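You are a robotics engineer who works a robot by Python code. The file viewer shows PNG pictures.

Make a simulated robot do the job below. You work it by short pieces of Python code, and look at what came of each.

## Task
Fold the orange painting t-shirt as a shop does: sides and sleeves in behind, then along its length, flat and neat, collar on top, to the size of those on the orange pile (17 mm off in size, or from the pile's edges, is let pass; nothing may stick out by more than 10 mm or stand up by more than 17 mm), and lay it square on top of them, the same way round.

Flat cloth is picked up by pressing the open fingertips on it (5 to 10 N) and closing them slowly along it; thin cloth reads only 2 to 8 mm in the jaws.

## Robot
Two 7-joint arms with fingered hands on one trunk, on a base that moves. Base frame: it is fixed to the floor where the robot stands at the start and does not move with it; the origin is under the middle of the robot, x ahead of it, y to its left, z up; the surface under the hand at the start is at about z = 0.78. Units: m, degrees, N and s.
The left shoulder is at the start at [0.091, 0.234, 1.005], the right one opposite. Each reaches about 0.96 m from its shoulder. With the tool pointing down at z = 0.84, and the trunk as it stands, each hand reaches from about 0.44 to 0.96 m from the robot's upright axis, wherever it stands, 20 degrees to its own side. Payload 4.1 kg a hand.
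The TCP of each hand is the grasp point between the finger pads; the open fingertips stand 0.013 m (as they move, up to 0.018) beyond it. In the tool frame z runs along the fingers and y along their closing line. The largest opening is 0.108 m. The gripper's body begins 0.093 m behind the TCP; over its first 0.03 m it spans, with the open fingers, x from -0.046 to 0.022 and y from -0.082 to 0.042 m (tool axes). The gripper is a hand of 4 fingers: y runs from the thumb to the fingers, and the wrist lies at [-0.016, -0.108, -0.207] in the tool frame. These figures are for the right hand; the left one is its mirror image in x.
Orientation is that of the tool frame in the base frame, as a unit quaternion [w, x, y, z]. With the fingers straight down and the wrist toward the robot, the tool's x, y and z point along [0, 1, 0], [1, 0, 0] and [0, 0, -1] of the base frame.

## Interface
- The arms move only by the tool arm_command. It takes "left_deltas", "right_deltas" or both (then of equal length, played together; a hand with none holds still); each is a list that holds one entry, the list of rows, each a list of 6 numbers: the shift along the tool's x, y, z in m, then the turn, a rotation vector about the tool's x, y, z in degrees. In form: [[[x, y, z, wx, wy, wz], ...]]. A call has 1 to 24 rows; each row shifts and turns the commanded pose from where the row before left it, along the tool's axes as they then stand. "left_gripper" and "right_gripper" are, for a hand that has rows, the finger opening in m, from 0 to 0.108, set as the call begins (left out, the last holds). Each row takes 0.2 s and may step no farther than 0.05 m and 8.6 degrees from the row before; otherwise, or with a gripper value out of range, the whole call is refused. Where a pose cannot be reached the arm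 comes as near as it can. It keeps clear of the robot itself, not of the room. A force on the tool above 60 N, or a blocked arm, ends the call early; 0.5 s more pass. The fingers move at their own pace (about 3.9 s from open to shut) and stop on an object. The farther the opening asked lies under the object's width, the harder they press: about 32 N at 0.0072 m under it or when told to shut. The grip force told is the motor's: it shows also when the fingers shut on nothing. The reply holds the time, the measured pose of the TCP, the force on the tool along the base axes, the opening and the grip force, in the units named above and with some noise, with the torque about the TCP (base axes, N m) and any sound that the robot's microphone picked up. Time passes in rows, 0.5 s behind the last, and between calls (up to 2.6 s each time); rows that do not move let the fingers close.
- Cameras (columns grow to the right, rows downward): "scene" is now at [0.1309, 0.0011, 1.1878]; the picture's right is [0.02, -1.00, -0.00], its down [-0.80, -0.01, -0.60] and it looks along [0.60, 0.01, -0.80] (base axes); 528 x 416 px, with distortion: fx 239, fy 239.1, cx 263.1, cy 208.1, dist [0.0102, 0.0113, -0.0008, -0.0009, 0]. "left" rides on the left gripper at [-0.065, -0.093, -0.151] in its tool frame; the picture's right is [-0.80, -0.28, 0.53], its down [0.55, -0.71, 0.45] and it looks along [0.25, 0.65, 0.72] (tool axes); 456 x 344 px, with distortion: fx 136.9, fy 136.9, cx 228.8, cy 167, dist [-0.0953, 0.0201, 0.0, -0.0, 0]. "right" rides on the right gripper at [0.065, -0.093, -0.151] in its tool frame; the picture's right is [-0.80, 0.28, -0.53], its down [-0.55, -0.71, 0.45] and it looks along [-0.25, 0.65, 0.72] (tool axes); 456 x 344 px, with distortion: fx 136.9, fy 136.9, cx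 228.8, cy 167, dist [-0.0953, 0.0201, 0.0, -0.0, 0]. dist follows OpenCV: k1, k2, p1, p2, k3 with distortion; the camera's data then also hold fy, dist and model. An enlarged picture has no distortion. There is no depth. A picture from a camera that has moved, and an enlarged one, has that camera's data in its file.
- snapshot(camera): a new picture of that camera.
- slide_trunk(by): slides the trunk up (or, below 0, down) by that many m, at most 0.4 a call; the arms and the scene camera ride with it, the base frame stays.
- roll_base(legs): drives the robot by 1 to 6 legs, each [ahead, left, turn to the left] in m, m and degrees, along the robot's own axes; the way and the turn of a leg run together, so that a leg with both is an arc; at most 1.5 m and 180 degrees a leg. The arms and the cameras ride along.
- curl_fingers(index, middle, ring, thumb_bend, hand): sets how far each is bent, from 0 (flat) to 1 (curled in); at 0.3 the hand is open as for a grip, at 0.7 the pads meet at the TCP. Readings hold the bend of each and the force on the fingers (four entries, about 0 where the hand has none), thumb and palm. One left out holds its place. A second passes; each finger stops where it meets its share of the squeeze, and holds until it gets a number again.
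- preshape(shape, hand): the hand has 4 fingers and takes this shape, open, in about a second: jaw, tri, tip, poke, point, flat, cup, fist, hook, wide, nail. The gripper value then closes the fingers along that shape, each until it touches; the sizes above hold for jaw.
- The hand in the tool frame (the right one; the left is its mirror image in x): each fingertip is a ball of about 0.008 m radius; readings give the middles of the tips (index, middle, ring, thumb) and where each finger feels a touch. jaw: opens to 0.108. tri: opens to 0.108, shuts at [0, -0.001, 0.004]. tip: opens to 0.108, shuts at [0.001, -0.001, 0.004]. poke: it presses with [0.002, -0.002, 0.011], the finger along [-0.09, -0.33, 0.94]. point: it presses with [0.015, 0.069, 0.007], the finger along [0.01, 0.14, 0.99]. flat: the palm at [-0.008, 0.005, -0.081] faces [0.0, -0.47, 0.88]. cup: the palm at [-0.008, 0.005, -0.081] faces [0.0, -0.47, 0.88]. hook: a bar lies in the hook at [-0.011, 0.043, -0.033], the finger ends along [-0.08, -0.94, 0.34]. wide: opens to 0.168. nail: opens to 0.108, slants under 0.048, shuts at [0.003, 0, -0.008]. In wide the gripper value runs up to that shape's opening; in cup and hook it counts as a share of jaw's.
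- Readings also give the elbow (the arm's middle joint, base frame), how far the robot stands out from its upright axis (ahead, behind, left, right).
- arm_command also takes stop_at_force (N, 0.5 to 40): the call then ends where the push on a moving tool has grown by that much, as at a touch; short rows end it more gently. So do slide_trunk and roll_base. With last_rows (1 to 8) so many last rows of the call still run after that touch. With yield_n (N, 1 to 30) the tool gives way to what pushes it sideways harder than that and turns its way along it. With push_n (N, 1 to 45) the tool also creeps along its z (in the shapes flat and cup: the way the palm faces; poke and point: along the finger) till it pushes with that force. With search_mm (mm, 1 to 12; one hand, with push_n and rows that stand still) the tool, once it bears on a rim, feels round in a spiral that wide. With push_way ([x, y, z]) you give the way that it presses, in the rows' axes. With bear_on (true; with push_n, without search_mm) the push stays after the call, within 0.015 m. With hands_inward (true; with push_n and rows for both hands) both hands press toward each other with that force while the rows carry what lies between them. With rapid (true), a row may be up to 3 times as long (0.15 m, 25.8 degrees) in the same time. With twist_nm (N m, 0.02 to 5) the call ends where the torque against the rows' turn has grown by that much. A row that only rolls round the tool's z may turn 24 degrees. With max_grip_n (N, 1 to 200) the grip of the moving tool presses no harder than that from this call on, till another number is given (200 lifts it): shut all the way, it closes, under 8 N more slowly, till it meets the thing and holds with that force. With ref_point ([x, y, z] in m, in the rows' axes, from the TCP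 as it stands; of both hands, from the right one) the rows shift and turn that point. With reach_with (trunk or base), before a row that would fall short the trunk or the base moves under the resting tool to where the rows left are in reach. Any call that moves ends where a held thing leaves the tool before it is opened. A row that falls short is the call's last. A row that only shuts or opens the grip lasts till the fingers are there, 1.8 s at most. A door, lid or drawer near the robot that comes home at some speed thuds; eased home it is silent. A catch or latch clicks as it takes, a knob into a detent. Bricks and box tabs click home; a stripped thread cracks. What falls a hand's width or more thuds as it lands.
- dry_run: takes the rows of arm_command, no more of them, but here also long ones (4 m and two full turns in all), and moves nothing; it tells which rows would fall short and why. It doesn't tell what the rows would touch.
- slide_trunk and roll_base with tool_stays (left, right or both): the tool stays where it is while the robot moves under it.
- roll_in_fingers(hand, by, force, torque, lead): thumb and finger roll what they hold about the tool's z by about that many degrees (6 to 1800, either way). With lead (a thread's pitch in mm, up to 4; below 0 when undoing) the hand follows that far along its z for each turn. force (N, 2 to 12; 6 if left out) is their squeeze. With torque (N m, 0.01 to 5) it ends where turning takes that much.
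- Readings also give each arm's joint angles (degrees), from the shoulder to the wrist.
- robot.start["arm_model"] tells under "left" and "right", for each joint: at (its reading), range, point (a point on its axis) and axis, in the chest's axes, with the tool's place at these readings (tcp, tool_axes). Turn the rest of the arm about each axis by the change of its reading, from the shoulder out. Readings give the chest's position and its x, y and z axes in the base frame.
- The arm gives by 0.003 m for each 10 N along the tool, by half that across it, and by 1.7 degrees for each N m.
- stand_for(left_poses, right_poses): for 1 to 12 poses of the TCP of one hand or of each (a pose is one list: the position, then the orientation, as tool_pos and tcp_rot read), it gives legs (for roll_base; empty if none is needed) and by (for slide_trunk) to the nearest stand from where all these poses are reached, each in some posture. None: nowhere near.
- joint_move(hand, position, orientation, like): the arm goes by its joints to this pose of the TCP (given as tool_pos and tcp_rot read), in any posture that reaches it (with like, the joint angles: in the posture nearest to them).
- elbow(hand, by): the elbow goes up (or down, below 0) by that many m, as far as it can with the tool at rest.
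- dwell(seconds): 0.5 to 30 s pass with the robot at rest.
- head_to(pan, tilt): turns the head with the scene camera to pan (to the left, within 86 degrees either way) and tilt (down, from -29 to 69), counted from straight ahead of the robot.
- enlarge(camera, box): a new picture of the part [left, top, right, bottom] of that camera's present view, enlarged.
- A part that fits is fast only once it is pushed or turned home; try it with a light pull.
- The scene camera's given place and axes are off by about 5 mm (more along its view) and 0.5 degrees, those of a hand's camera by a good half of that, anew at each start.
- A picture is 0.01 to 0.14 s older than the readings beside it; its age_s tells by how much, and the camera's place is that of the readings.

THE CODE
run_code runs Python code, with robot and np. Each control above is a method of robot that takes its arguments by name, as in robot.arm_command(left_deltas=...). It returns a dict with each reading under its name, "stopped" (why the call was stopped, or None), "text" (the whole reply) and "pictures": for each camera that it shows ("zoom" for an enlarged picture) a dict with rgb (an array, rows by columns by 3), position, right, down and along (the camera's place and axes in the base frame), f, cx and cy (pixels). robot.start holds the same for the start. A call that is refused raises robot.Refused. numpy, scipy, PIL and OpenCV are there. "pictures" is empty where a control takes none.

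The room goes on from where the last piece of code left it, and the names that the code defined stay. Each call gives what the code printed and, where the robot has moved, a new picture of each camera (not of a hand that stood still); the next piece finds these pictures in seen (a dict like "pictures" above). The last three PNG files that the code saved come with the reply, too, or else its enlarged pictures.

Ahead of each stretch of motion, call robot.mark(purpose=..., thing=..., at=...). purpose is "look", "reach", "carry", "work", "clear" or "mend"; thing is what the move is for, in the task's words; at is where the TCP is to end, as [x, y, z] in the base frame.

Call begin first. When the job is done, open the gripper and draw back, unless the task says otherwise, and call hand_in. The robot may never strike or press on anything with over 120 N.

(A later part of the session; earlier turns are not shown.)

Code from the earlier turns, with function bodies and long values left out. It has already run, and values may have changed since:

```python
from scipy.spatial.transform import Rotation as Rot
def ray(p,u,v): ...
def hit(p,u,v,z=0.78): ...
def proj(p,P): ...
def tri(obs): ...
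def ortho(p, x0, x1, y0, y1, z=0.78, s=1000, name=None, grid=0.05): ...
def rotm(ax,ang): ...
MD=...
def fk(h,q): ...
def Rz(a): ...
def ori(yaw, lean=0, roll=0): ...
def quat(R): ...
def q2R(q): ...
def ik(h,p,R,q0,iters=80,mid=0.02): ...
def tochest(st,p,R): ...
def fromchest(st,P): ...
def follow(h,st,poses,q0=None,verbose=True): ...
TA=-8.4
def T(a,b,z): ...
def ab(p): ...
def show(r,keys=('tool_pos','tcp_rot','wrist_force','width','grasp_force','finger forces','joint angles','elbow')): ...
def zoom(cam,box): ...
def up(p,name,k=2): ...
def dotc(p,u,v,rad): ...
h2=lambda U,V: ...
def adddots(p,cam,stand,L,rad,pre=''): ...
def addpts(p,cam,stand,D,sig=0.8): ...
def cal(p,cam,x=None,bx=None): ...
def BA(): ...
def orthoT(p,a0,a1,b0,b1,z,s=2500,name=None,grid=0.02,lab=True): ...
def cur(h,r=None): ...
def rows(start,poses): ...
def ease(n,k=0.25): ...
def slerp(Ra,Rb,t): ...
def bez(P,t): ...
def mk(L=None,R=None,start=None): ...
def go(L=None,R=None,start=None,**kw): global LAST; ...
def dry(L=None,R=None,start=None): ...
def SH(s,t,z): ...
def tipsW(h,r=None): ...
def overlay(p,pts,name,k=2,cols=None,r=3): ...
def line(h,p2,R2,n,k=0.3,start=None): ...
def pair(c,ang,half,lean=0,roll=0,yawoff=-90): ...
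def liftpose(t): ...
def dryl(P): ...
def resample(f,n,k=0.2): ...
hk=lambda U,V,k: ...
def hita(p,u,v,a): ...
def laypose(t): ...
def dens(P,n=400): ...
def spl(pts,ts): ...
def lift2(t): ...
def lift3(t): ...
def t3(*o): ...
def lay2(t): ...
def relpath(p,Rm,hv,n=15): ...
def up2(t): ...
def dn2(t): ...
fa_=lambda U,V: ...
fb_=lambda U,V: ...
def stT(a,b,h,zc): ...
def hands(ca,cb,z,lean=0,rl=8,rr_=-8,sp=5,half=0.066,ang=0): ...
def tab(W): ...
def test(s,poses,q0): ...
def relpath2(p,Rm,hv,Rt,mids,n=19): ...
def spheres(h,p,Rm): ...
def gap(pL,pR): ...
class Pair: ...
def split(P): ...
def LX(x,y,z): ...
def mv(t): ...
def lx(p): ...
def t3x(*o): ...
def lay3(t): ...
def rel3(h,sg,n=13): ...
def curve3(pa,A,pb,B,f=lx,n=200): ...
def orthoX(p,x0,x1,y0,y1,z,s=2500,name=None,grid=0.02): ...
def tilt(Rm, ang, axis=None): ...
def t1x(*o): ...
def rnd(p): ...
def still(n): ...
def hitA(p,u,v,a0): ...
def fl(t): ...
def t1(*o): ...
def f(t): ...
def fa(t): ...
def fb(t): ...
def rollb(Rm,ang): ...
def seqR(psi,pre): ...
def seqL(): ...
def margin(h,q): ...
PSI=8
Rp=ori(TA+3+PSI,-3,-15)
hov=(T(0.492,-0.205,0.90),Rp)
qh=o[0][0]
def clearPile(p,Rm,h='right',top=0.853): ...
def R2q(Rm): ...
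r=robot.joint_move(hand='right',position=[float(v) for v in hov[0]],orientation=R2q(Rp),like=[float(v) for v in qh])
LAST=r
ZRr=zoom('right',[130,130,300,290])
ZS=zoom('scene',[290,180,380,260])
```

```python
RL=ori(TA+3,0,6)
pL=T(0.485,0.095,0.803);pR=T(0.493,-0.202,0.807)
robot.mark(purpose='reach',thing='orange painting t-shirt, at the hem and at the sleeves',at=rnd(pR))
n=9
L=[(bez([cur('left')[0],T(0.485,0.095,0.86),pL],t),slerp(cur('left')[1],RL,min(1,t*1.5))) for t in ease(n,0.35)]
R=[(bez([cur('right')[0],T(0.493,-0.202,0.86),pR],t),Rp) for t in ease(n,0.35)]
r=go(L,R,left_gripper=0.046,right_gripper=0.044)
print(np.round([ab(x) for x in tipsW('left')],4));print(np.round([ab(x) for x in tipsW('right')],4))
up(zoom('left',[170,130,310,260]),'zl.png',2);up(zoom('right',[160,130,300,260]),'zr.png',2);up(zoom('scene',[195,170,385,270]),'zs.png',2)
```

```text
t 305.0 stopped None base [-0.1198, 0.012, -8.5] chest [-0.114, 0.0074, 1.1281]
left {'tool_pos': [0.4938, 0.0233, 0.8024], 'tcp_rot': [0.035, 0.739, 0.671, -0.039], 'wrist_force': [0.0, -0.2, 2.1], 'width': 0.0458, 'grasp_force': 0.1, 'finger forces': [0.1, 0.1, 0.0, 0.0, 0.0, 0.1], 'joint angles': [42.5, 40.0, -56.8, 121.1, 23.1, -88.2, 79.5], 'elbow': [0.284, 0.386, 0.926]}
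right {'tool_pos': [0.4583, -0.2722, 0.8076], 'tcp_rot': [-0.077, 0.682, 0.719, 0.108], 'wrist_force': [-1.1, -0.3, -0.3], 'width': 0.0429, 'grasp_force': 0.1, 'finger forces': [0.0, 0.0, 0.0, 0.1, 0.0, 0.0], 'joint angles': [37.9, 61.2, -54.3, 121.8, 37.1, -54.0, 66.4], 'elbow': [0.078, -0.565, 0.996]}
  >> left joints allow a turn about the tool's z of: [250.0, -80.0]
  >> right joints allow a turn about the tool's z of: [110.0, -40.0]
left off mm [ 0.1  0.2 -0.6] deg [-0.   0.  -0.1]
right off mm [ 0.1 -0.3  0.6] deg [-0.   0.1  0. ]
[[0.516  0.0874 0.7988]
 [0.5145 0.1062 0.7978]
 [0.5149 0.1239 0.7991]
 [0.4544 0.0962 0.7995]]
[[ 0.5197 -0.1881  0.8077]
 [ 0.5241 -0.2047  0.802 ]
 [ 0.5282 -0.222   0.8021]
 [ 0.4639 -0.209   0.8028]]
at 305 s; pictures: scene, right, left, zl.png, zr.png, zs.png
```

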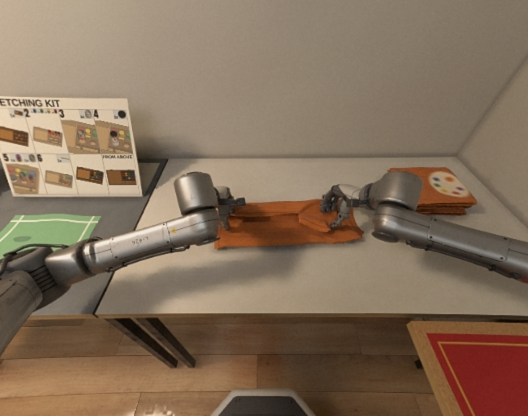

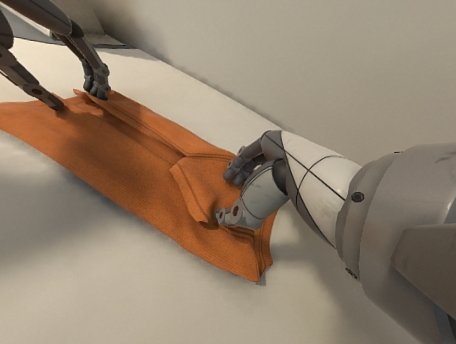

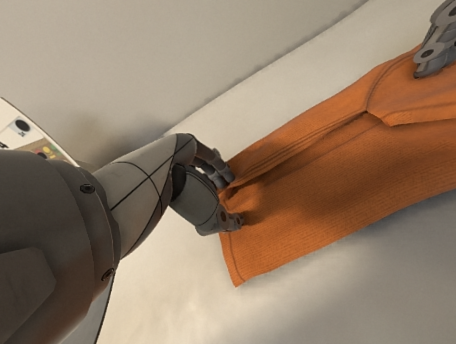

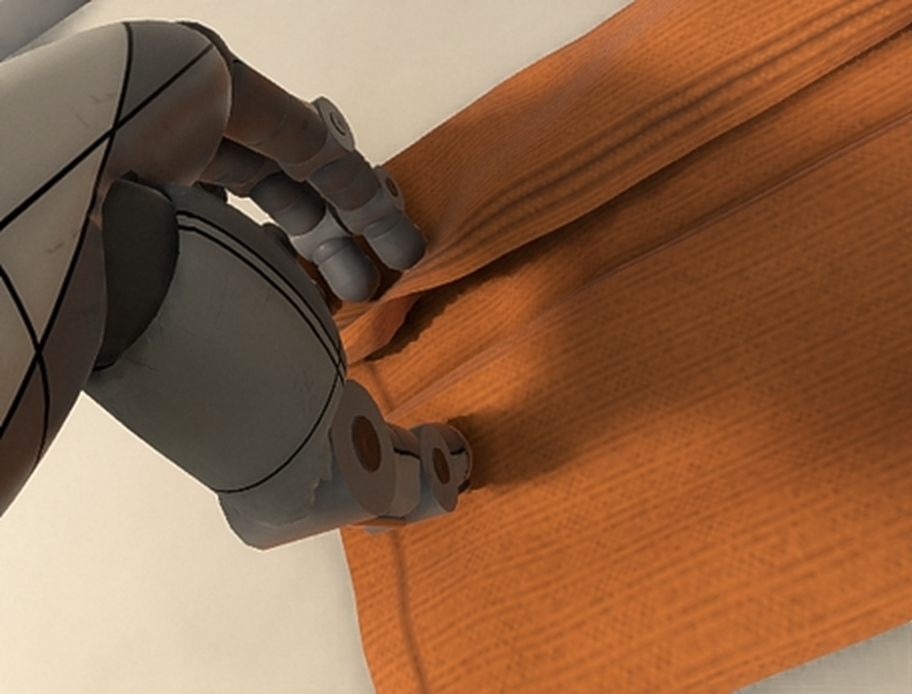

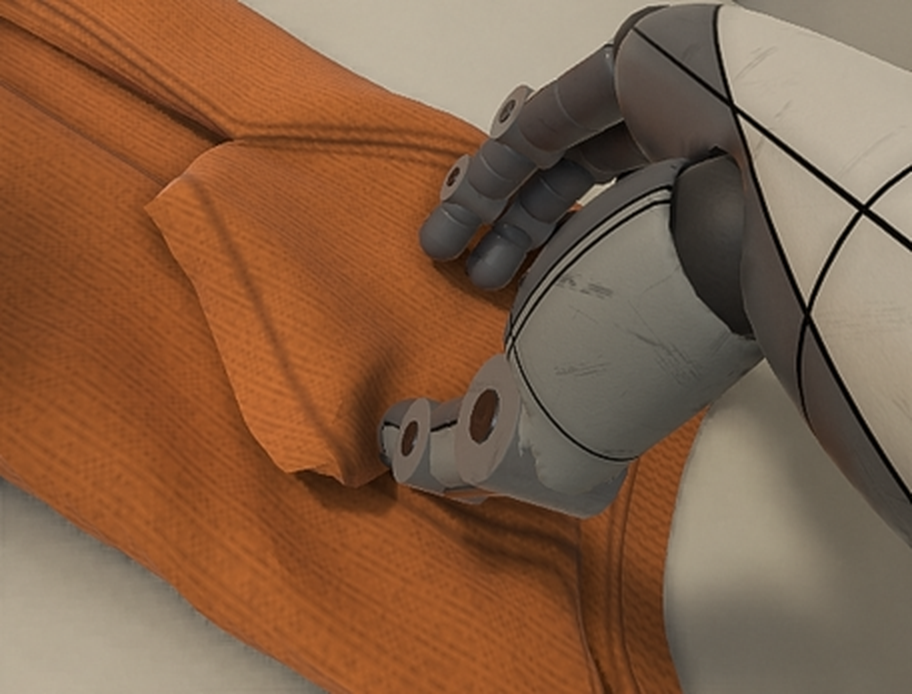

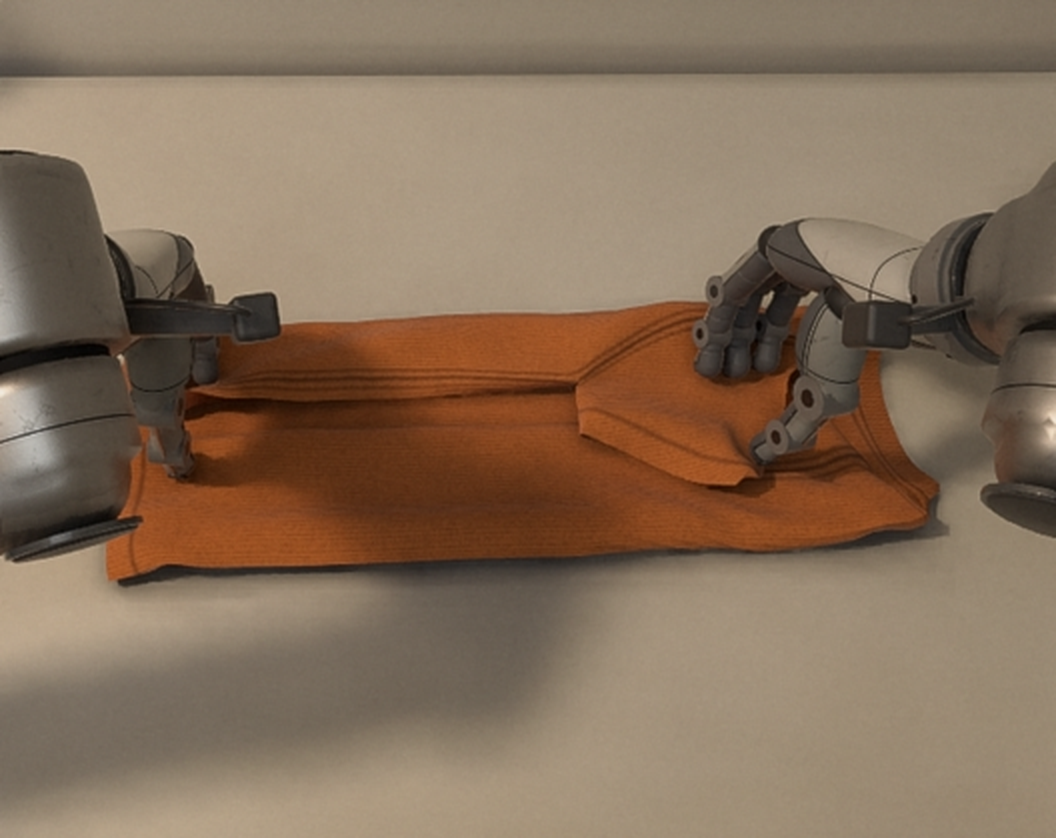

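```python
robot.mark(purpose='work',thing='orange painting t-shirt: pinch the hem and the chest',at=rnd(cur('right')[0]))
r=robot.arm_command(left_deltas=still(7),right_deltas=still(7),push_n=7);LAST=r;show(r)
r=robot.arm_command(left_deltas=still(10),right_deltas=still(10),push_n=7,left_gripper=0,right_gripper=0,max_grip_n=11);LAST=r;show(r)
print(np.round([ab(x) for x in tipsW('left')],4));print(np.round([ab(x) for x in tipsW('right')],4))
up(zoom('left',[170,130,310,260]),'zl.png',2);up(zoom('right',[160,130,300,260]),'zr.png',2);up(zoom('scene',[195,170,385,270]),'zs.png',2)
```

```text
t 306.9 stopped None base [-0.1198, 0.012, -8.5] chest [-0.1154, 0.0078, 1.1283]
left {'tool_pos': [0.4934, 0.0223, 0.7964], 'tcp_rot': [0.036, 0.739, 0.671, -0.037], 'wrist_force': [-1.0, 0.7, 5.3], 'width': 0.0467, 'grasp_force': 0.1, 'finger forces': [0.0, 0.0, 0.0, 0.0, 0.1, 0.0], 'joint angles': [42.0, 39.6, -57.3, 120.4, 22.0, -87.4, 79.5], 'elbow': [0.282, 0.385, 0.922]}
right {'tool_pos': [0.4591, -0.2695, 0.8003], 'tcp_rot': [-0.074, 0.682, 0.72, 0.109], 'wrist_force': [-1.8, -1.4, 8.7], 'width': 0.0429, 'grasp_force': 0.1, 'finger forces': [0.0, 0.1, 0.1, 0.1, 0.0, 0.0], 'joint angles': [37.3, 60.1, -54.6, 120.9, 35.7, -53.8, 66.3], 'elbow': [0.079, -0.562, 0.989]}
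  >> left joints allow a turn about the tool's z of: [250.0, -80.0]
  >> right joints allow a turn about the tool's z of: [110.0, -40.0]
t 312.0 stopped None base [-0.1198, 0.012, -8.5] chest [-0.1155, 0.0079, 1.1282]
left {'tool_pos': [0.4939, 0.0222, 0.7967], 'tcp_rot': [0.035, 0.74, 0.671, -0.039], 'wrist_force': [-1.3, -0.8, 7.1], 'width': 0.0, 'grasp_force': 11.2, 'finger forces': [0.0, 0.1, 0.0, 0.0, 0.1, 0.0], 'joint angles': [42.0, 39.6, -57.1, 120.2, 22.3, -87.4, 79.3], 'elbow': [0.282, 0.385, 0.922]}
right {'tool_pos': [0.4593, -0.2684, 0.8016], 'tcp_rot': [-0.075, 0.681, 0.72, 0.11], 'wrist_force': [-0.9, 0.7, 7.6], 'width': 0.0, 'grasp_force': 11.2, 'finger forces': [0.0, 0.1, 0.0, 0.0, 0.1, 0.0], 'joint angles': [37.5, 60.1, -54.5, 121.0, 36.0, -53.8, 66.3], 'elbow': [0.08, -0.562, 0.989]}
  >> left joints allow a turn about the tool's z of: [250.0, -80.0]
  >> right joints allow a turn about the tool's z of: [110.0, -40.0]
[[0.4892 0.0848 0.7924]
 [0.489  0.1037 0.7911]
 [0.4854 0.121  0.7946]
 [0.4718 0.0937 0.7924]]
[[ 0.4953 -0.1868  0.7992]
 [ 0.5032 -0.2055  0.7946]
 [ 0.4996 -0.2232  0.7956]
 [ 0.4821 -0.1999  0.7967]]
at 312 s; pictures: scene, right, left, zl.png, zr.png, zs.png
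```

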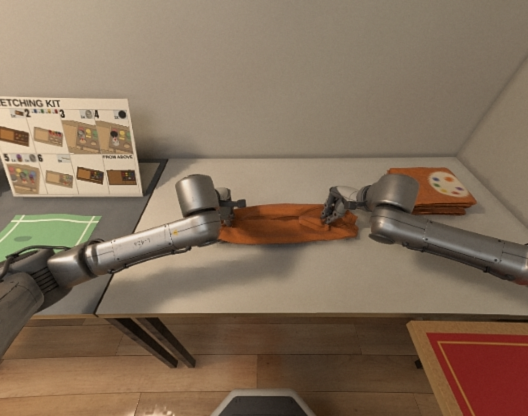

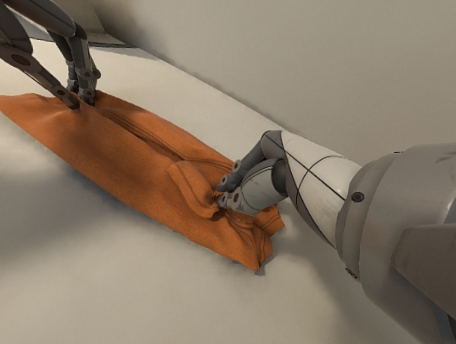

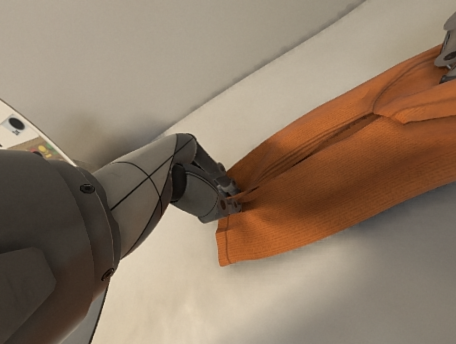

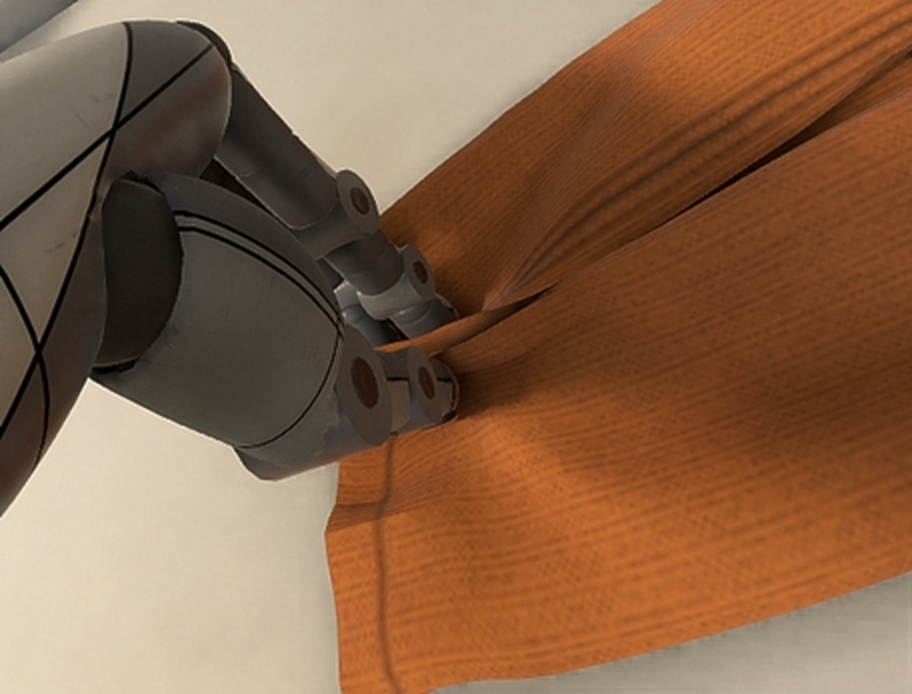

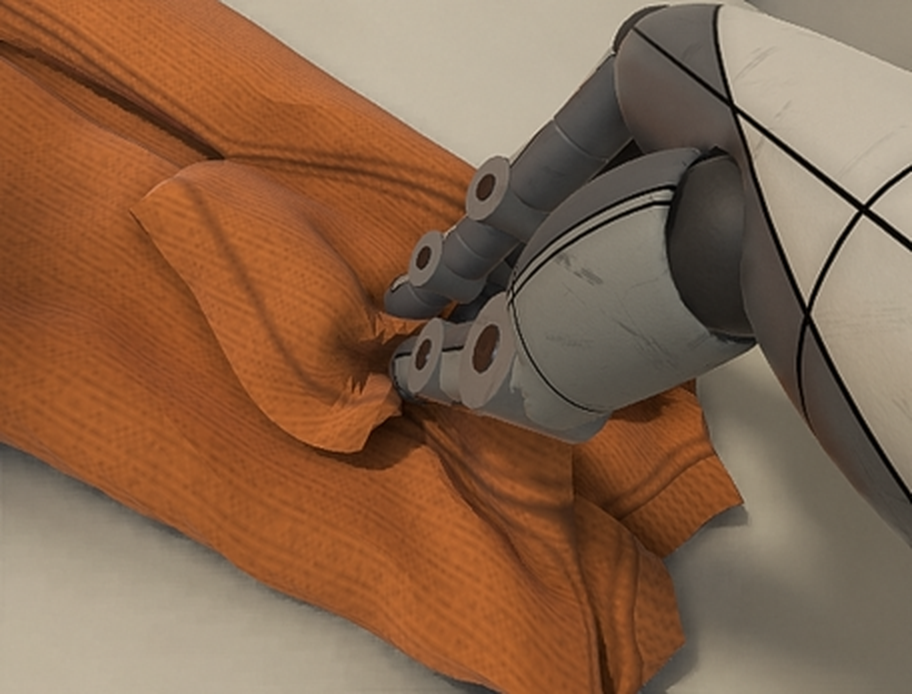

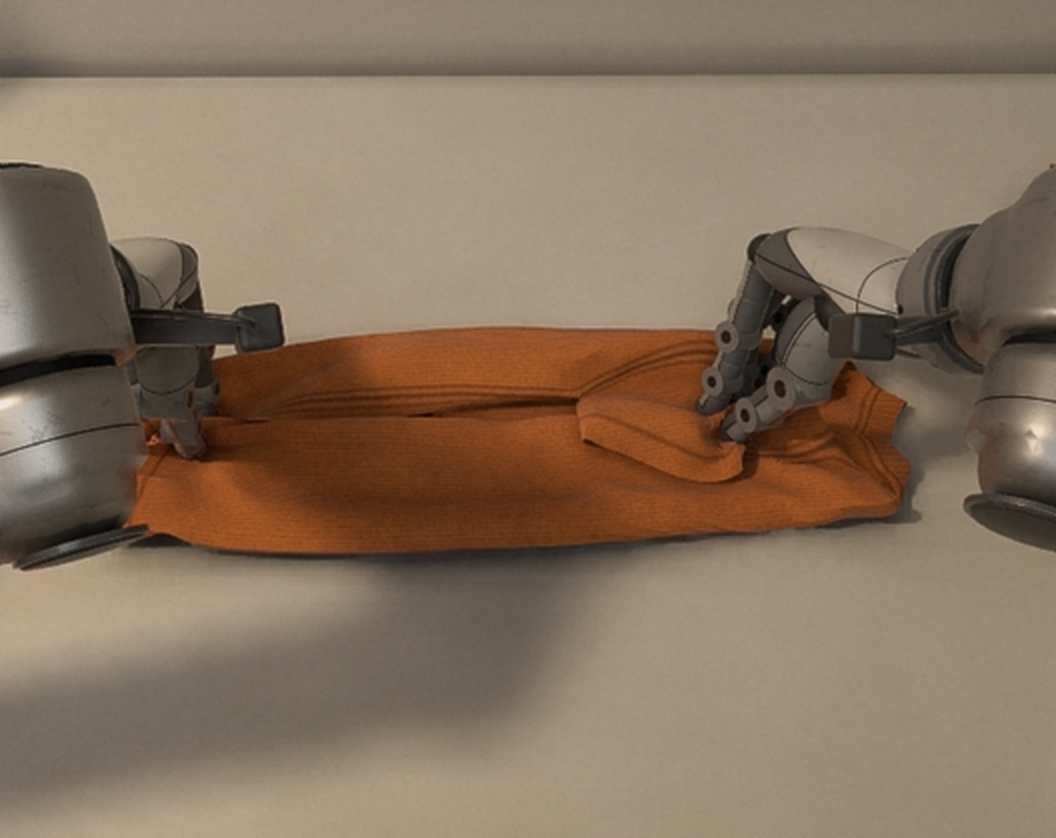

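```python
print(ab(cur('left')[0]),ab(cur('right')[0]))
pL=T(0.482,0.083,0.875);pR=T(0.490,-0.190,0.88)
robot.mark(purpose='carry',thing='orange painting t-shirt',at=rnd(pR))
n=9
L=line('left',pL,RL,n,0.35);R=line('right',pR,Rp,n,0.35)
r=go(L,R)
up(zoom('left',[170,110,370,290]),'zl.png',2);up(zoom('right',[110,110,310,290]),'zr.png',2);up(zoom('scene',[195,150,385,270]),'zs.png',2)
```

```text
[0.4854 0.0941 0.7967] [ 0.4936 -0.1984  0.8016]
t 314.3 stopped None base [-0.1198, 0.012, -8.5] chest [-0.1138, 0.0073, 1.1282]
left {'tool_pos': [0.4893, 0.0111, 0.8722], 'tcp_rot': [0.034, 0.738, 0.673, -0.037], 'wrist_force': [-1.3, 1.5, -3.1], 'width': 0.0, 'grasp_force': 11.0, 'finger forces': [0.1, 0.0, 0.0, 0.0, 0.0, 0.1], 'joint angles': [48.6, 39.2, -52.8, 125.5, 29.9, -97.4, 80.6], 'elbow': [0.311, 0.369, 0.955]}
right {'tool_pos': [0.4565, -0.2603, 0.8758], 'tcp_rot': [-0.078, 0.682, 0.719, 0.109], 'wrist_force': [-1.8, -0.5, -1.4], 'width': 0.0, 'grasp_force': 11.1, 'finger forces': [0.1, 0.1, 0.1, 0.0, 0.0, 0.0], 'joint angles': [43.7, 63.6, -51.3, 127.1, 44.1, -60.6, 68.1], 'elbow': [0.094, -0.571, 1.03]}
  >> left joints allow a turn about the tool's z of: [250.0, -80.0]
  >> right joints allow a turn about the tool's z of: [110.0, -220.0]
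left off mm [ 0.3 -0.6 -2.8] deg [ 0.2 -0.   0.1]
right off mm [-0.5 -0.8 -4.2] deg [0.1 0.1 0. ]
at 315 s; pictures: scene, right, left, zl.png, zr.png, zs.png
```

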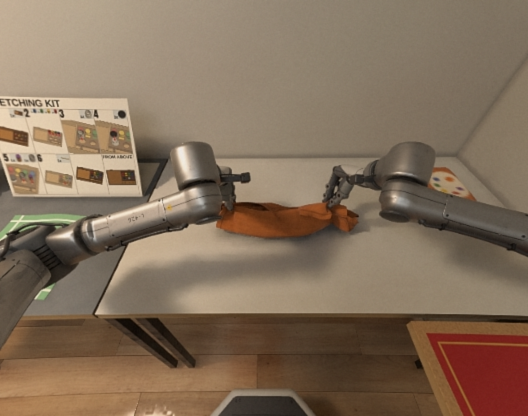

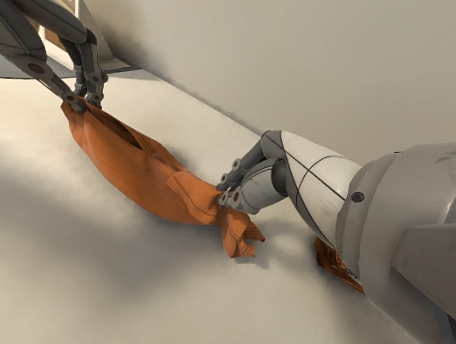

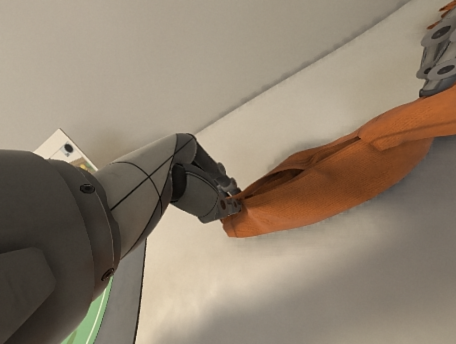

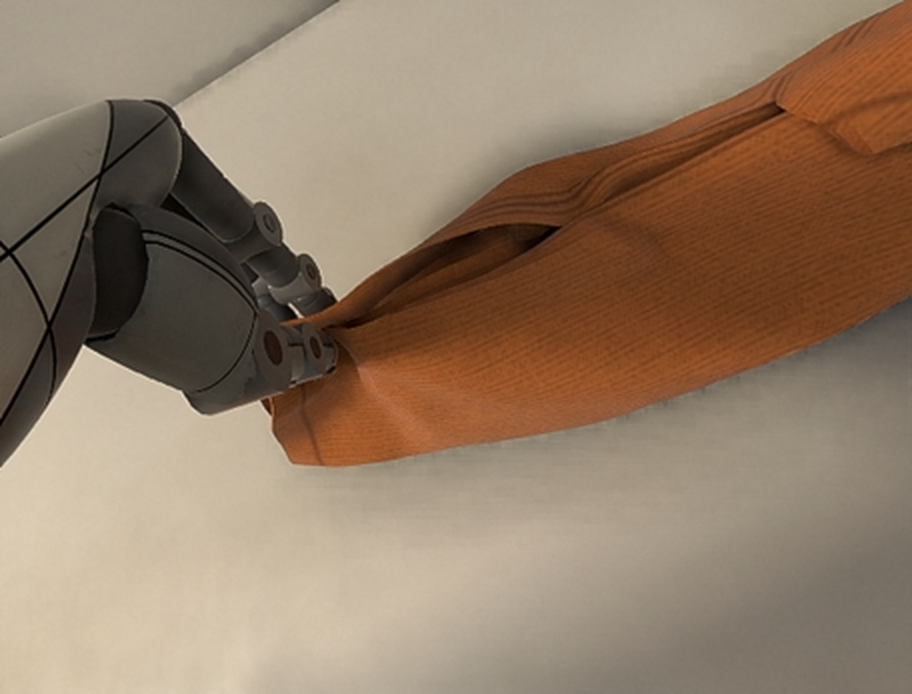

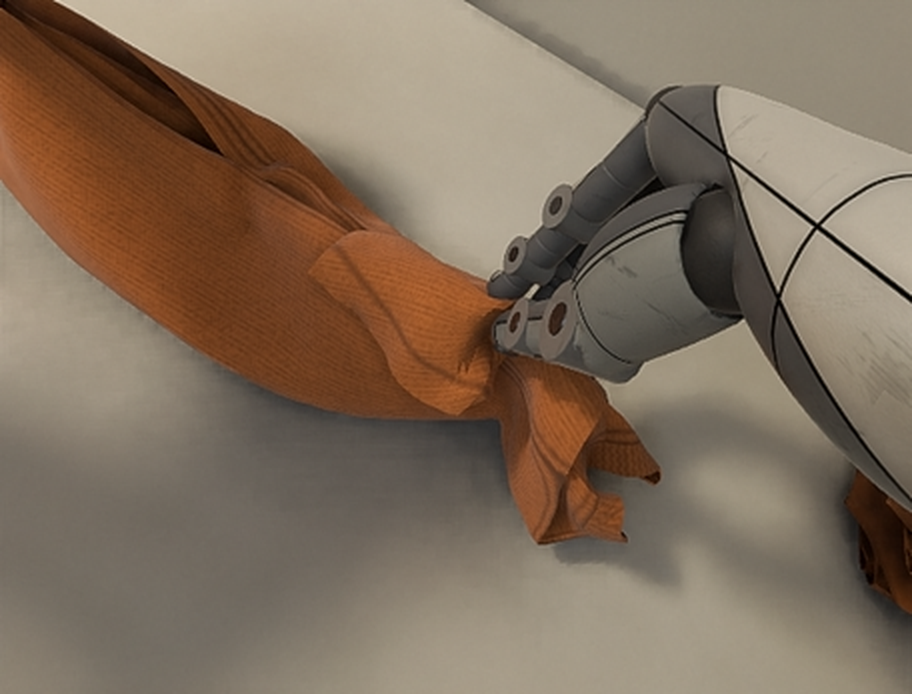

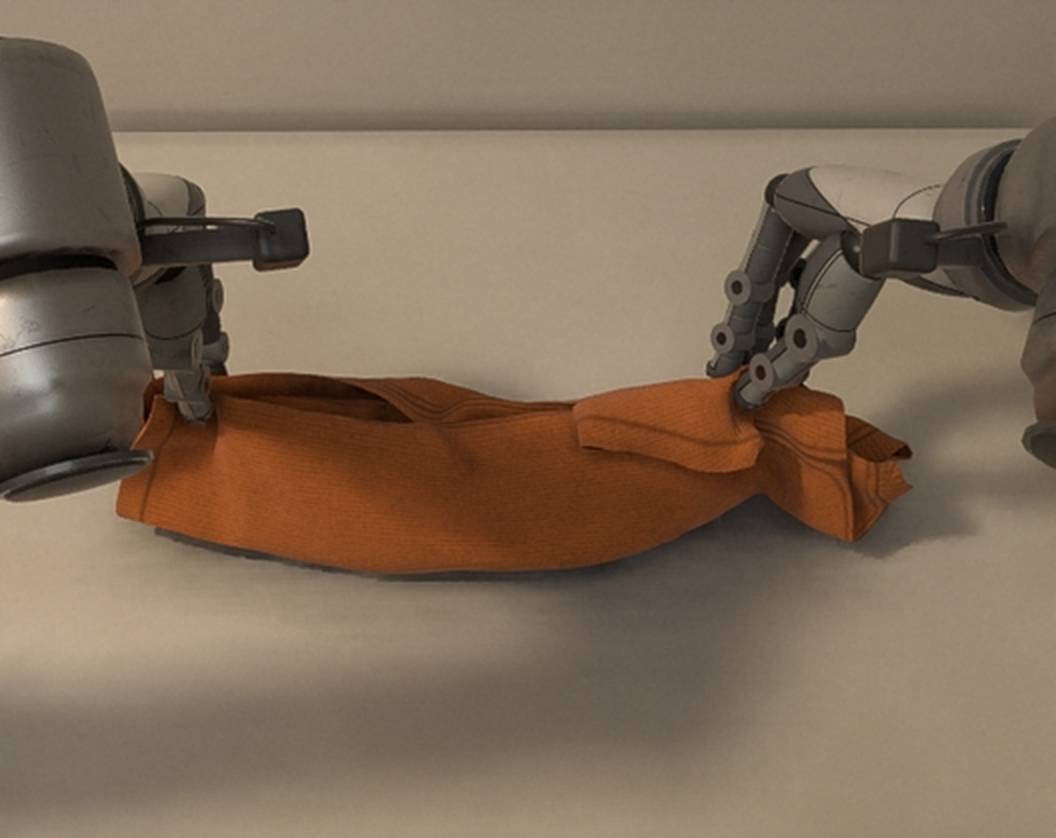

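```python
for sp in(0.18,0.2,0.22,0.24):
    for rl,rr in((6,0),(6,10),(6,15),(15,15),(15,25),(25,30)):
        print(sp,rl,rr,round(gap((T(0.5,sp/2,0.94),ori(TA,0,rl)),(T(0.5,-sp/2,0.94),rollb(ori(TA+PSI,-3,-15),rr+15))),3),end=' | ')
    print()
print(LAST['chest axes'],LAST['chest position'],LAST['stands out'],LAST['trunk travel left (down, up)'])
```

```text
0.18 6 0 0.039 | 0.18 6 10 0.016 | 0.18 6 15 0.008 | 0.18 15 15 0.033 | 0.18 15 25 0.024 | 0.18 25 30 0.039 | 
0.2 6 0 0.059 | 0.2 6 10 0.035 | 0.2 6 15 0.025 | 0.2 15 15 0.051 | 0.2 15 25 0.039 | 0.2 25 30 0.059 | 
0.22 6 0 0.078 | 0.22 6 10 0.054 | 0.22 6 15 0.044 | 0.22 15 15 0.07 | 0.22 15 25 0.056 | 0.22 25 30 0.078 | 
0.24 6 0 0.098 | 0.24 6 10 0.074 | 0.24 6 15 0.063 | 0.24 15 15 0.089 | 0.24 15 25 0.074 | 0.24 25 30 0.096 | 
[[0.9893, -0.1456, -0.004], [0.1457, 0.9893, 0.0006], [0.0039, -0.0012, 1.0]] [-0.1138, 0.0073, 1.1282] [0.66, 0.29, 0.49, 0.62] [-0.635, 0.305]
at 315 s; pictures: none, as the robot has not moved
```

```python
RpU=rollb(Rp,25)
p0L,p0R=cur('left')[0],cur('right')[0]
pL=T(0.50,0.052,0.955);pR=T(0.511,-0.158,0.965)
robot.mark(purpose='carry',thing='orange painting t-shirt',at=rnd(pR))
n=12
L=[(bez([p0L,T(0.484,0.045,0.885),pL],t),RL) for t in ease(n,0.3)]
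R=[(bez([p0R,T(0.493,-0.152,0.89),pR],t),slerp(Rp,RpU,min(1,1.3*t))) for t in ease(n,0.3)]
print(min(gap(a,b) for a,b in zip(L,R)))
r=go(L,R)
up(zoom('left',[170,90,400,300]),'zl.png',2);up(zoom('right',[80,90,310,300]),'zr.png',2);up(zoom('scene',[195,110,385,260]),'zs.png',2)
```

```text
0.040411193084161384
t 317.7 stopped None base [-0.1198, 0.012, -8.5] chest [-0.1131, 0.0077, 1.128]
left {'tool_pos': [0.5023, -0.0208, 0.954], 'tcp_rot': [0.035, 0.737, 0.673, -0.04], 'wrist_force': [-0.6, 0.6, -1.1], 'width': 0.0, 'grasp_force': 10.8, 'finger forces': [0.1, 0.1, 0.1, 0.0, 0.0, 0.1], 'joint angles': [60.5, 37.9, -50.6, 123.5, 40.7, -102.4, 83.6], 'elbow': [0.353, 0.335, 1.016]}
right {'tool_pos': [0.4833, -0.2307, 0.9655], 'tcp_rot': [0.048, 0.688, 0.721, -0.071], 'wrist_force': [-0.8, -0.2, -0.9], 'width': 0.0, 'grasp_force': 11.3, 'finger forces': [0.0, 0.1, 0.0, 0.1, 0.0, 0.1], 'joint angles': [68.8, 53.4, -59.6, 124.2, 51.1, -92.5, 65.6], 'elbow': [0.21, -0.505, 1.104]}
  >> left joints allow a turn about the tool's z of: [250.0, -80.0]
  >> right joints allow a turn about the tool's z of: [50.0, -230.0]
left off mm [ 0.1  0.8 -1. ] deg [-0.1  0.1  0.2]
right off mm [0.9 0.3 0.5] deg [-0.1  0.2 -0.3]
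at 318 s; pictures: scene, right, left, zl.png, zr.png, zs.png
```

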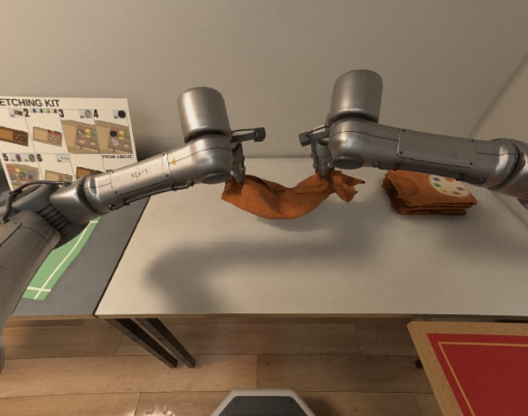

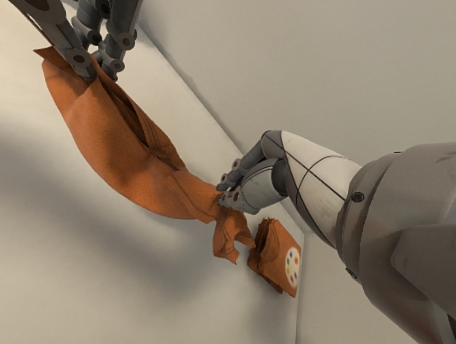

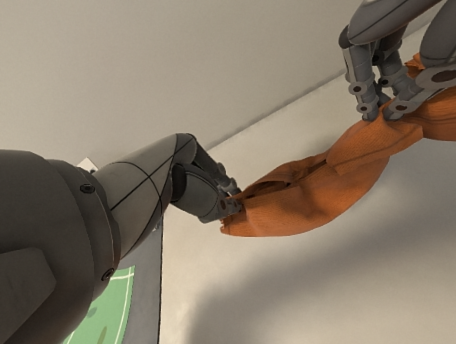

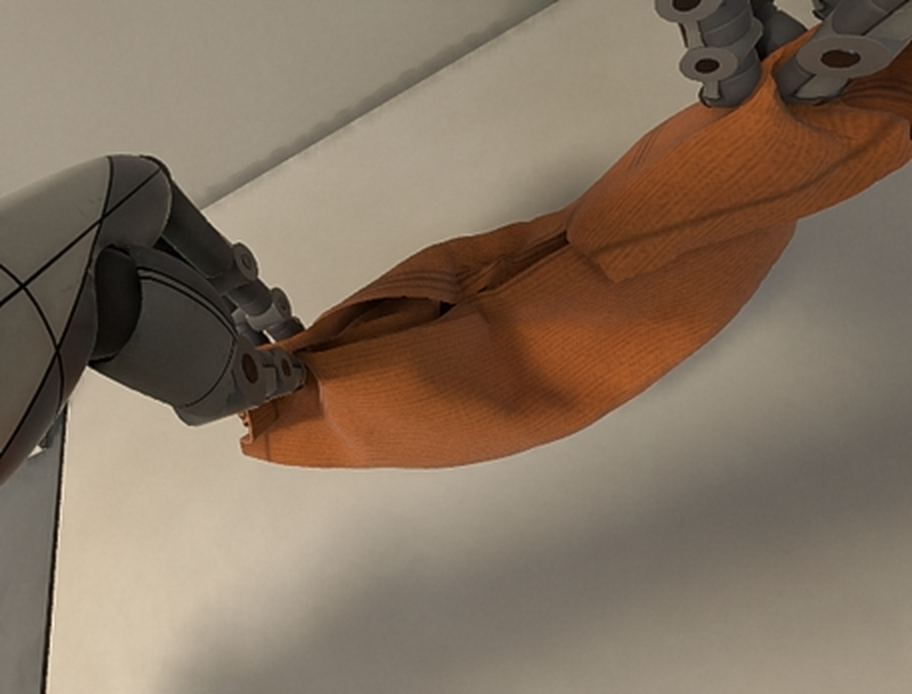

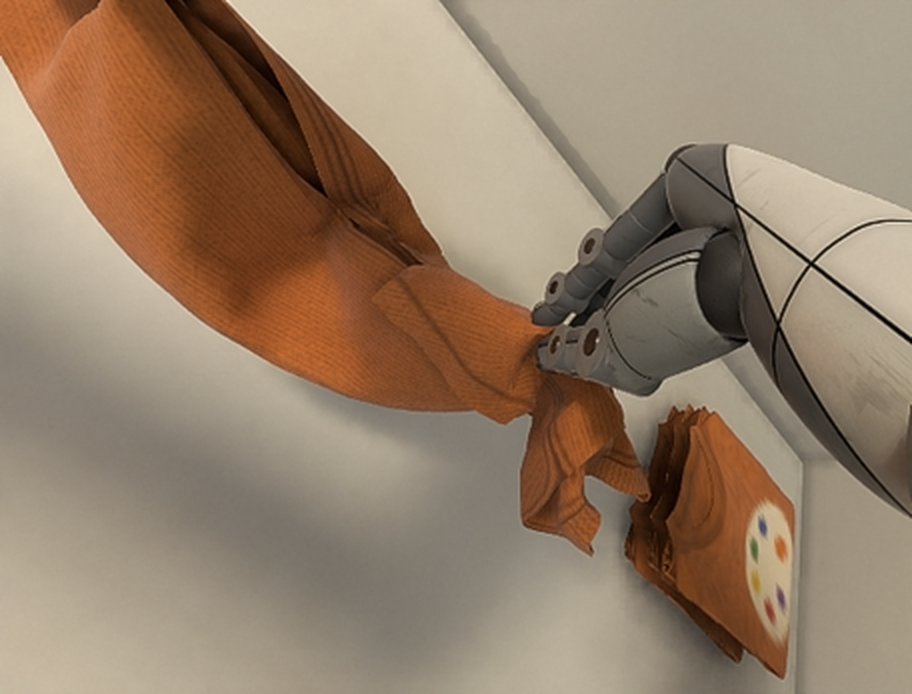

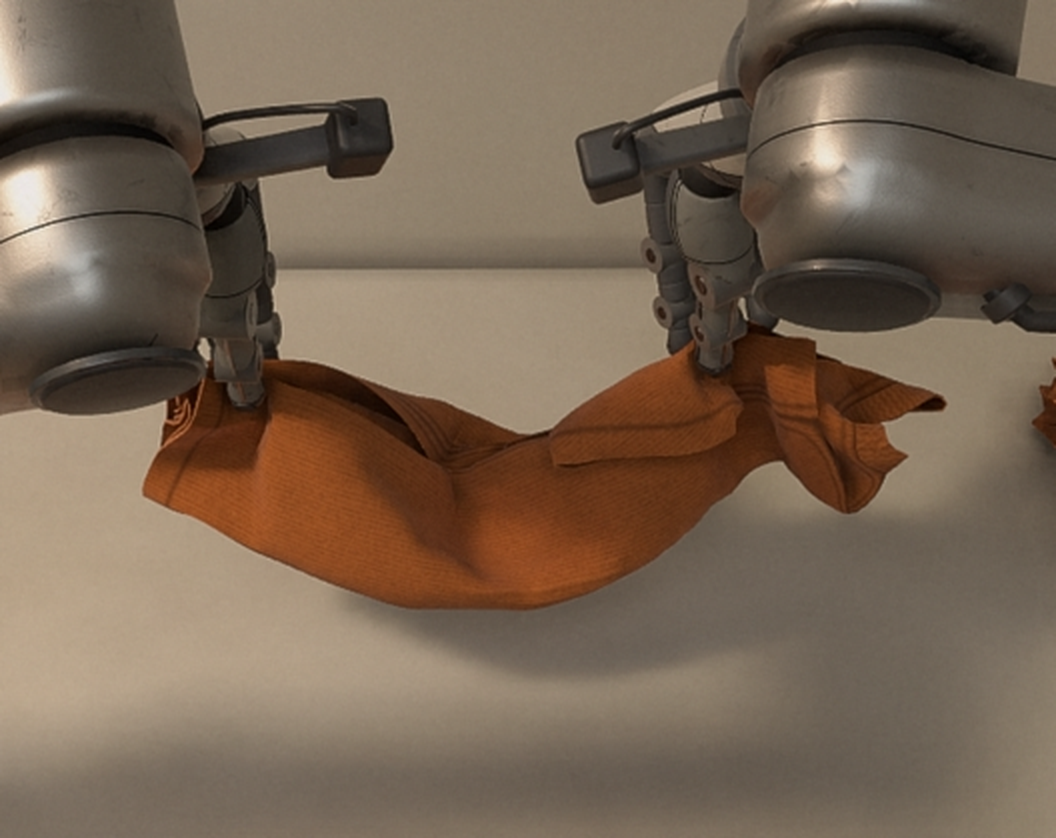

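```python
zl=cal(zoom('left',[170,90,400,300]),'left');zr=cal(zoom('right',[80,90,310,300]),'right');zs=cal(zoom('scene',[195,110,385,260]),'scene')
print('flapA kink',t3((zl,452,305),(zr,325,193),(zs,420,452)))
print('armpit A',t3((zl,568,225),(zr,418,265),(zs,552,432)))
print('sleeve corner',t3((zl,612,280),(zr,373,300),(zs,556,464)))
print('collar near tip',t3((zr,592,553),(zs,906,457)))
print('collar far tip',t3((zr,648,497),(zs,946,405)))
print('near shoulder',t3((zr,524,522),(zs,850,512)))
print('hem near corner',t3((zl,243,450),(zs,144,493)))
for a0 in(0.42,0.43,0.44,0.45): print(a0,hitA(zs,*h2(470,608),a0).round(3))
```

```text
flapA kink (array([ 0.5123, -0.0302,  0.8878]), array([2. , 2.5, 3.3]))
armpit A (array([ 0.5135, -0.0927,  0.9045]), array([3.3, 1.5, 2.5]))
sleeve corner (array([ 0.4813, -0.0899,  0.9099]), array([0.6, 0.6, 0.7]))
collar near tip (array([ 0.4564, -0.2412,  0.9379]), array([0.4, 0.4]))
collar far tip (array([ 0.5012, -0.2739,  0.9299]), array([0.5, 0.5]))
near shoulder (array([ 0.4562, -0.2245,  0.9029]), array([0.4, 0.4]))
hem near corner (array([0.4806, 0.1075, 0.892 ]), array([0.9, 0.9]))
0.42 [ 0.42  -0.049  0.877]
0.43 [ 0.43  -0.05   0.865]
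0.44 [ 0.44  -0.051  0.854]
0.45 [ 0.45  -0.052  0.842]
at 318 s; pictures: 472_zoom.png, 473_zoom.png, 474_zoom.png
```

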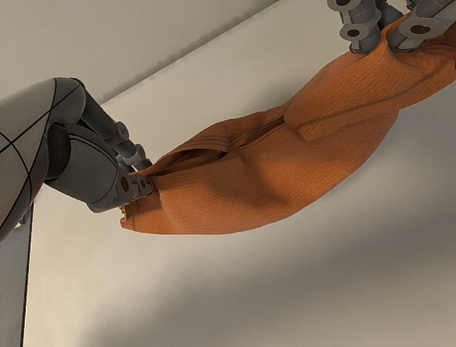

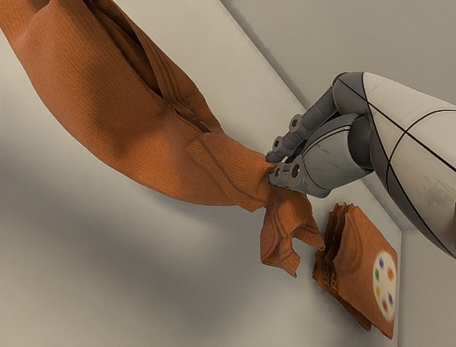

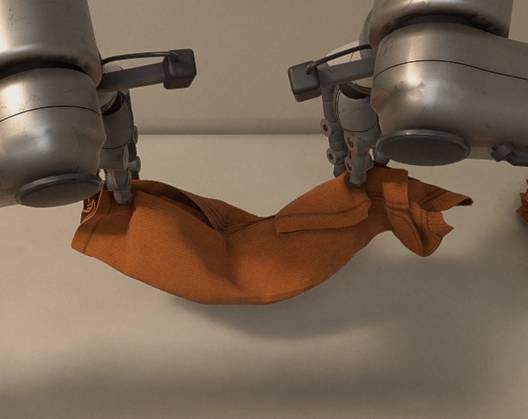

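```python
qLn=np.array(LAST['left_joint angles']);qRn=np.array(LAST['right_joint angles'])
RpP=ori(TA+PSI,-3,-15)   # right grasp frame with the strip square to the table
RLP=ori(TA,0,6)
def seqR2(over=135):
    return [(T(0.60,-0.66,1.0),rollb(RpP,25)),(T(0.60,-0.665,0.96),rollb(RpP,25)),(T(0.60,-0.655,0.975),rollb(RpP,50)),(T(0.60,-0.635,0.98),rollb(RpP,80)),(T(0.60,-0.62,0.985),rollb(RpP,105)),(T(0.60,-0.60,0.985),rollb(RpP,over)),(T(0.60,-0.545,0.92),rollb(RpP,105)),(T(0.60,-0.44,0.92),rollb(RpP,100))]
sL=[(T(0.60,-0.45,0.99),RLP),(T(0.61,-0.47,0.855),RLP)]
for st_ in [(0.02,-0.10,-35,1.22),(0.02,-0.10,-35,1.17),(0.0,-0.12,-30,1.20),(0.03,-0.05,-40,1.22)]:
    s=stT(*st_);print(st_)
    for (q,e,W),P in zip(follow('right',s,seqR2(),qRn,verbose=False),seqR2()): print(' R err %.3f'%e,np.round(q),'m',round(margin('right',q)),'elb',tab(W[3]),'wr',tab(W[5]),'clr',min(clearPile(*P)))
    for (q,e,W) in follow('left',s,sL,qLn,verbose=False): print(' L err %.3f'%e,np.round(q),'m',round(margin('left',q)),'elb',tab(W[3]),'wr',tab(W[5]))
```

```text
(0.02, -0.1, -35, 1.22)
 R err 0.000 [ 71.  42. -61.  85.  64. -60.  11.] m 55 elb [ 0.15 -0.67  1.18] wr [ 0.49 -0.65  1.21] clr 0.127
 R err 0.000 [ 67.  40. -60.  83.  61. -58.  10.] m 57 elb [ 0.15 -0.67  1.15] wr [ 0.49 -0.66  1.17] clr 0.09
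 R err 0.000 [ 68.  38. -69.  91.  34. -68.  19.] m 47 elb [ 0.16 -0.66  1.15] wr [ 0.49 -0.56  1.17] clr 0.103
 R err 0.000 [ 61.  27. -70.  89.   1. -83.  11.] m 32 elb [ 0.19 -0.61  1.08] wr [ 0.49 -0.46  1.1 ] clr 0.105
 R err 0.000 [ 47.  13. -57.  76. -39. -78.  -8.] m 36 elb [ 0.18 -0.53  0.97] wr [ 0.49 -0.41  1.02] clr 0.062
 R err 0.000 [ 42.   9. -56.  59. -73. -71.  -5.] m 32 elb [ 0.17 -0.5   0.95] wr [ 0.49 -0.4   0.91] clr -0.002
 R err 0.000 [ 38.   0. -52.  67. -55. -74.  -7.] m 23 elb [ 0.17 -0.44  0.93] wr [ 0.49 -0.34  0.96] clr 0.015
 R err 0.000 [ 38.  -9. -56.  67. -53. -83.  -6.] m 14 elb [ 0.19 -0.38  0.93] wr [ 0.49 -0.24  0.97] clr 0.043
 L err 0.000 [  76.   35.  -75.  107.   47. -101.  121.] m 14 elb [ 0.59 -0.08  1.18] wr [ 0.49 -0.41  1.2 ]
 L err 0.000 [ 58.  23. -69.  91.  25. -96. 111.] m 19 elb [ 0.54 -0.09  1.05] wr [ 0.5  -0.43  1.06]
(0.02, -0.1, -35, 1.17)
 R err 0.000 [ 75.  44. -61.  85.  68. -63.  11.] m 52 elb [ 0.15 -0.68  1.16] wr [ 0.49 -0.65  1.21] clr 0.127
 R err 0.000 [ 71.  43. -61.  84.  65. -60.  10.] m 55 elb [ 0.15 -0.67  1.13] wr [ 0.49 -0.66  1.17] clr 0.09
 R err 0.000 [ 74.  41. -71.  93.  40. -69.  20.] m 46 elb [ 0.16 -0.67  1.14] wr [ 0.49 -0.56  1.17] clr 0.103
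 R err 0.000 [ 69.  31. -74.  93.   9. -86.  14.] m 29 elb [ 0.2  -0.63  1.08] wr [ 0.49 -0.46  1.1 ] clr 0.105
 R err 0.000 [ 52.  16. -59.  82. -32. -83. -11.] m 32 elb [ 0.19 -0.55  0.96] wr [ 0.49 -0.41  1.02] clr 0.062
 R err 0.000 [ 44.  10. -54.  66. -70. -71. -13.] m 33 elb [ 0.17 -0.51  0.91] wr [ 0.49 -0.4   0.91] clr -0.002
 R err 0.000 [ 39.   0. -49.  73. -52. -77. -14.] m 23 elb [ 0.18 -0.44  0.88] wr [ 0.49 -0.34  0.96] clr 0.015
 R err 0.000 [ 40.  -9. -54.  73. -52. -86. -13.] m 14 elb [ 0.2  -0.38  0.89] wr [ 0.49 -0.24  0.97] clr 0.043
 L err 0.000 [ 87.  38. -80. 109.  57. -98. 124.] m 17 elb [ 0.59 -0.08  1.21] wr [ 0.49 -0.41  1.2 ]
 L err 0.000 [ 68.  28. -76.  97.  36. -96. 118.] m 19 elb [ 0.57 -0.1   1.07] wr [ 0.5  -0.43  1.06]
(0.0, -0.12, -30, 1.2)
 R err 0.000 [ 71.  48. -61.  89.  64. -61.  16.] m 54 elb [ 0.15 -0.7   1.17] wr [ 0.49 -0.65  1.21] clr 0.127
 R err 0.000 [ 67.  46. -61.  87.  61. -59.  15.] m 56 elb [ 0.15 -0.7   1.14] wr [ 0.49 -0.66  1.17] clr 0.09
 R err 0.000 [ 70.  43. -70.  95.  36. -70.  23.] m 45 elb [ 0.17 -0.68  1.15] wr [ 0.49 -0.56  1.17] clr 0.103
 R err 0.000 [ 64.  32. -72.  92.   5. -87.  14.] m 28 elb [ 0.2  -0.64  1.08] wr [ 0.49 -0.46  1.1 ] clr 0.105
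 R err 0.000 [ 47.  16. -55.  79. -37. -83. -10.] m 32 elb [ 0.19 -0.55  0.96] wr [ 0.49 -0.41  1.02] clr 0.062
 R err 0.000 [ 41.  11. -52.  63. -73. -73. -10.] m 34 elb [ 0.18 -0.51  0.93] wr [ 0.49 -0.4   0.91] clr -0.002
 R err 0.000 [ 37.   1. -47.  70. -55. -77. -10.] m 24 elb [ 0.18 -0.45  0.91] wr [ 0.49 -0.34  0.96] clr 0.015
 R err 0.000 [ 39.  -8. -52.  68. -54. -85.  -9.] m 15 elb [ 0.2  -0.39  0.91] wr [ 0.49 -0.24  0.97] clr 0.043
 L err 0.000 [ 80.  33. -76. 104.  49. -98. 118.] m 17 elb [ 0.56 -0.08  1.19] wr [ 0.49 -0.41  1.2 ]
 L err 0.000 [ 63.  22. -72.  90.  29. -93. 109.] m 22 elb [ 0.52 -0.09  1.05] wr [ 0.5  -0.43  1.06]
(0.03, -0.05, -40, 1.22)
 R err 0.000 [ 73.  35. -59.  73.  69. -59.  -1.] m 56 elb [ 0.15 -0.61  1.17] wr [ 0.49 -0.65  1.21] clr 0.127
 R err 0.000 [ 69.  33. -57.  70.  65. -58.  -4.] m 56 elb [ 0.15 -0.6   1.15] wr [ 0.49 -0.66  1.17] clr 0.09
 R err 0.000 [ 69.  33. -66.  82.  36. -63.  10.] m 52 elb [ 0.15 -0.6   1.14] wr [ 0.49 -0.56  1.17] clr 0.103
 R err 0.000 [ 61.  24. -67.  82.   0. -75.   6.] m 40 elb [ 0.17 -0.56  1.07] wr [ 0.49 -0.46  1.1 ] clr 0.105
 R err 0.000 [ 50.  13. -59.  71. -36. -71.  -6.] m 36 elb [ 0.17 -0.49  0.99] wr [ 0.49 -0.41  1.02] clr 0.062
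 R err 0.000 [ 47.   8. -60.  53. -71. -68.   1.] m 31 elb [ 0.17 -0.46  0.97] wr [ 0.49 -0.4   0.91] clr -0.002
 R err 0.000 [ 41.   2. -55.  64. -51. -70.  -4.] m 25 elb [ 0.17 -0.41  0.94] wr [ 0.49 -0.34  0.96] clr 0.015
 R err 0.000 [ 40.  -7. -59.  67. -49. -79.  -6.] m 16 elb [ 0.18 -0.36  0.94] wr [ 0.49 -0.24  0.97] clr 0.043
 L err 0.000 [  76.   34.  -74.  103.   47. -102.  122.] m 13 elb [ 0.6  -0.09  1.18] wr [ 0.49 -0.41  1.2 ]
 L err 0.000 [ 58.  22. -68.  87.  26. -96. 112.] m 19 elb [ 0.55 -0.09  1.05] wr [ 0.5  -0.43  1.06]
at 318 s; pictures: none, as the robot has not moved
```

```python
S=cal(seen['scene'],'scene')
Z=zoom('scene',[200,280,528,416]);up(Z,'zf.png',2)
for u,v in((417,365),(175,366),(190,365),(262,392),(232,392),(292,392)): print((u,v),ab(hit(S,u,v,0.0)).round(3),ab(hit(S,u,v,0.25)).round(3))
```

```text
(417, 365) [ 0.274 -0.727  0.   ] [ 0.227 -0.594  0.25 ]
(175, 366) [0.259 0.414 0.   ] [0.215 0.334 0.25 ]
(190, 365) [0.263 0.344 0.   ] [0.218 0.277 0.25 ]
(262, 392) [0.164 0.001 0.   ] [ 0.137 -0.002  0.25 ]
(232, 392) [0.163 0.134 0.   ] [0.136 0.107 0.25 ]
(292, 392) [ 0.165 -0.132  0.   ] [ 0.138 -0.11   0.25 ]
at 318 s; pictures: zf.png
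```

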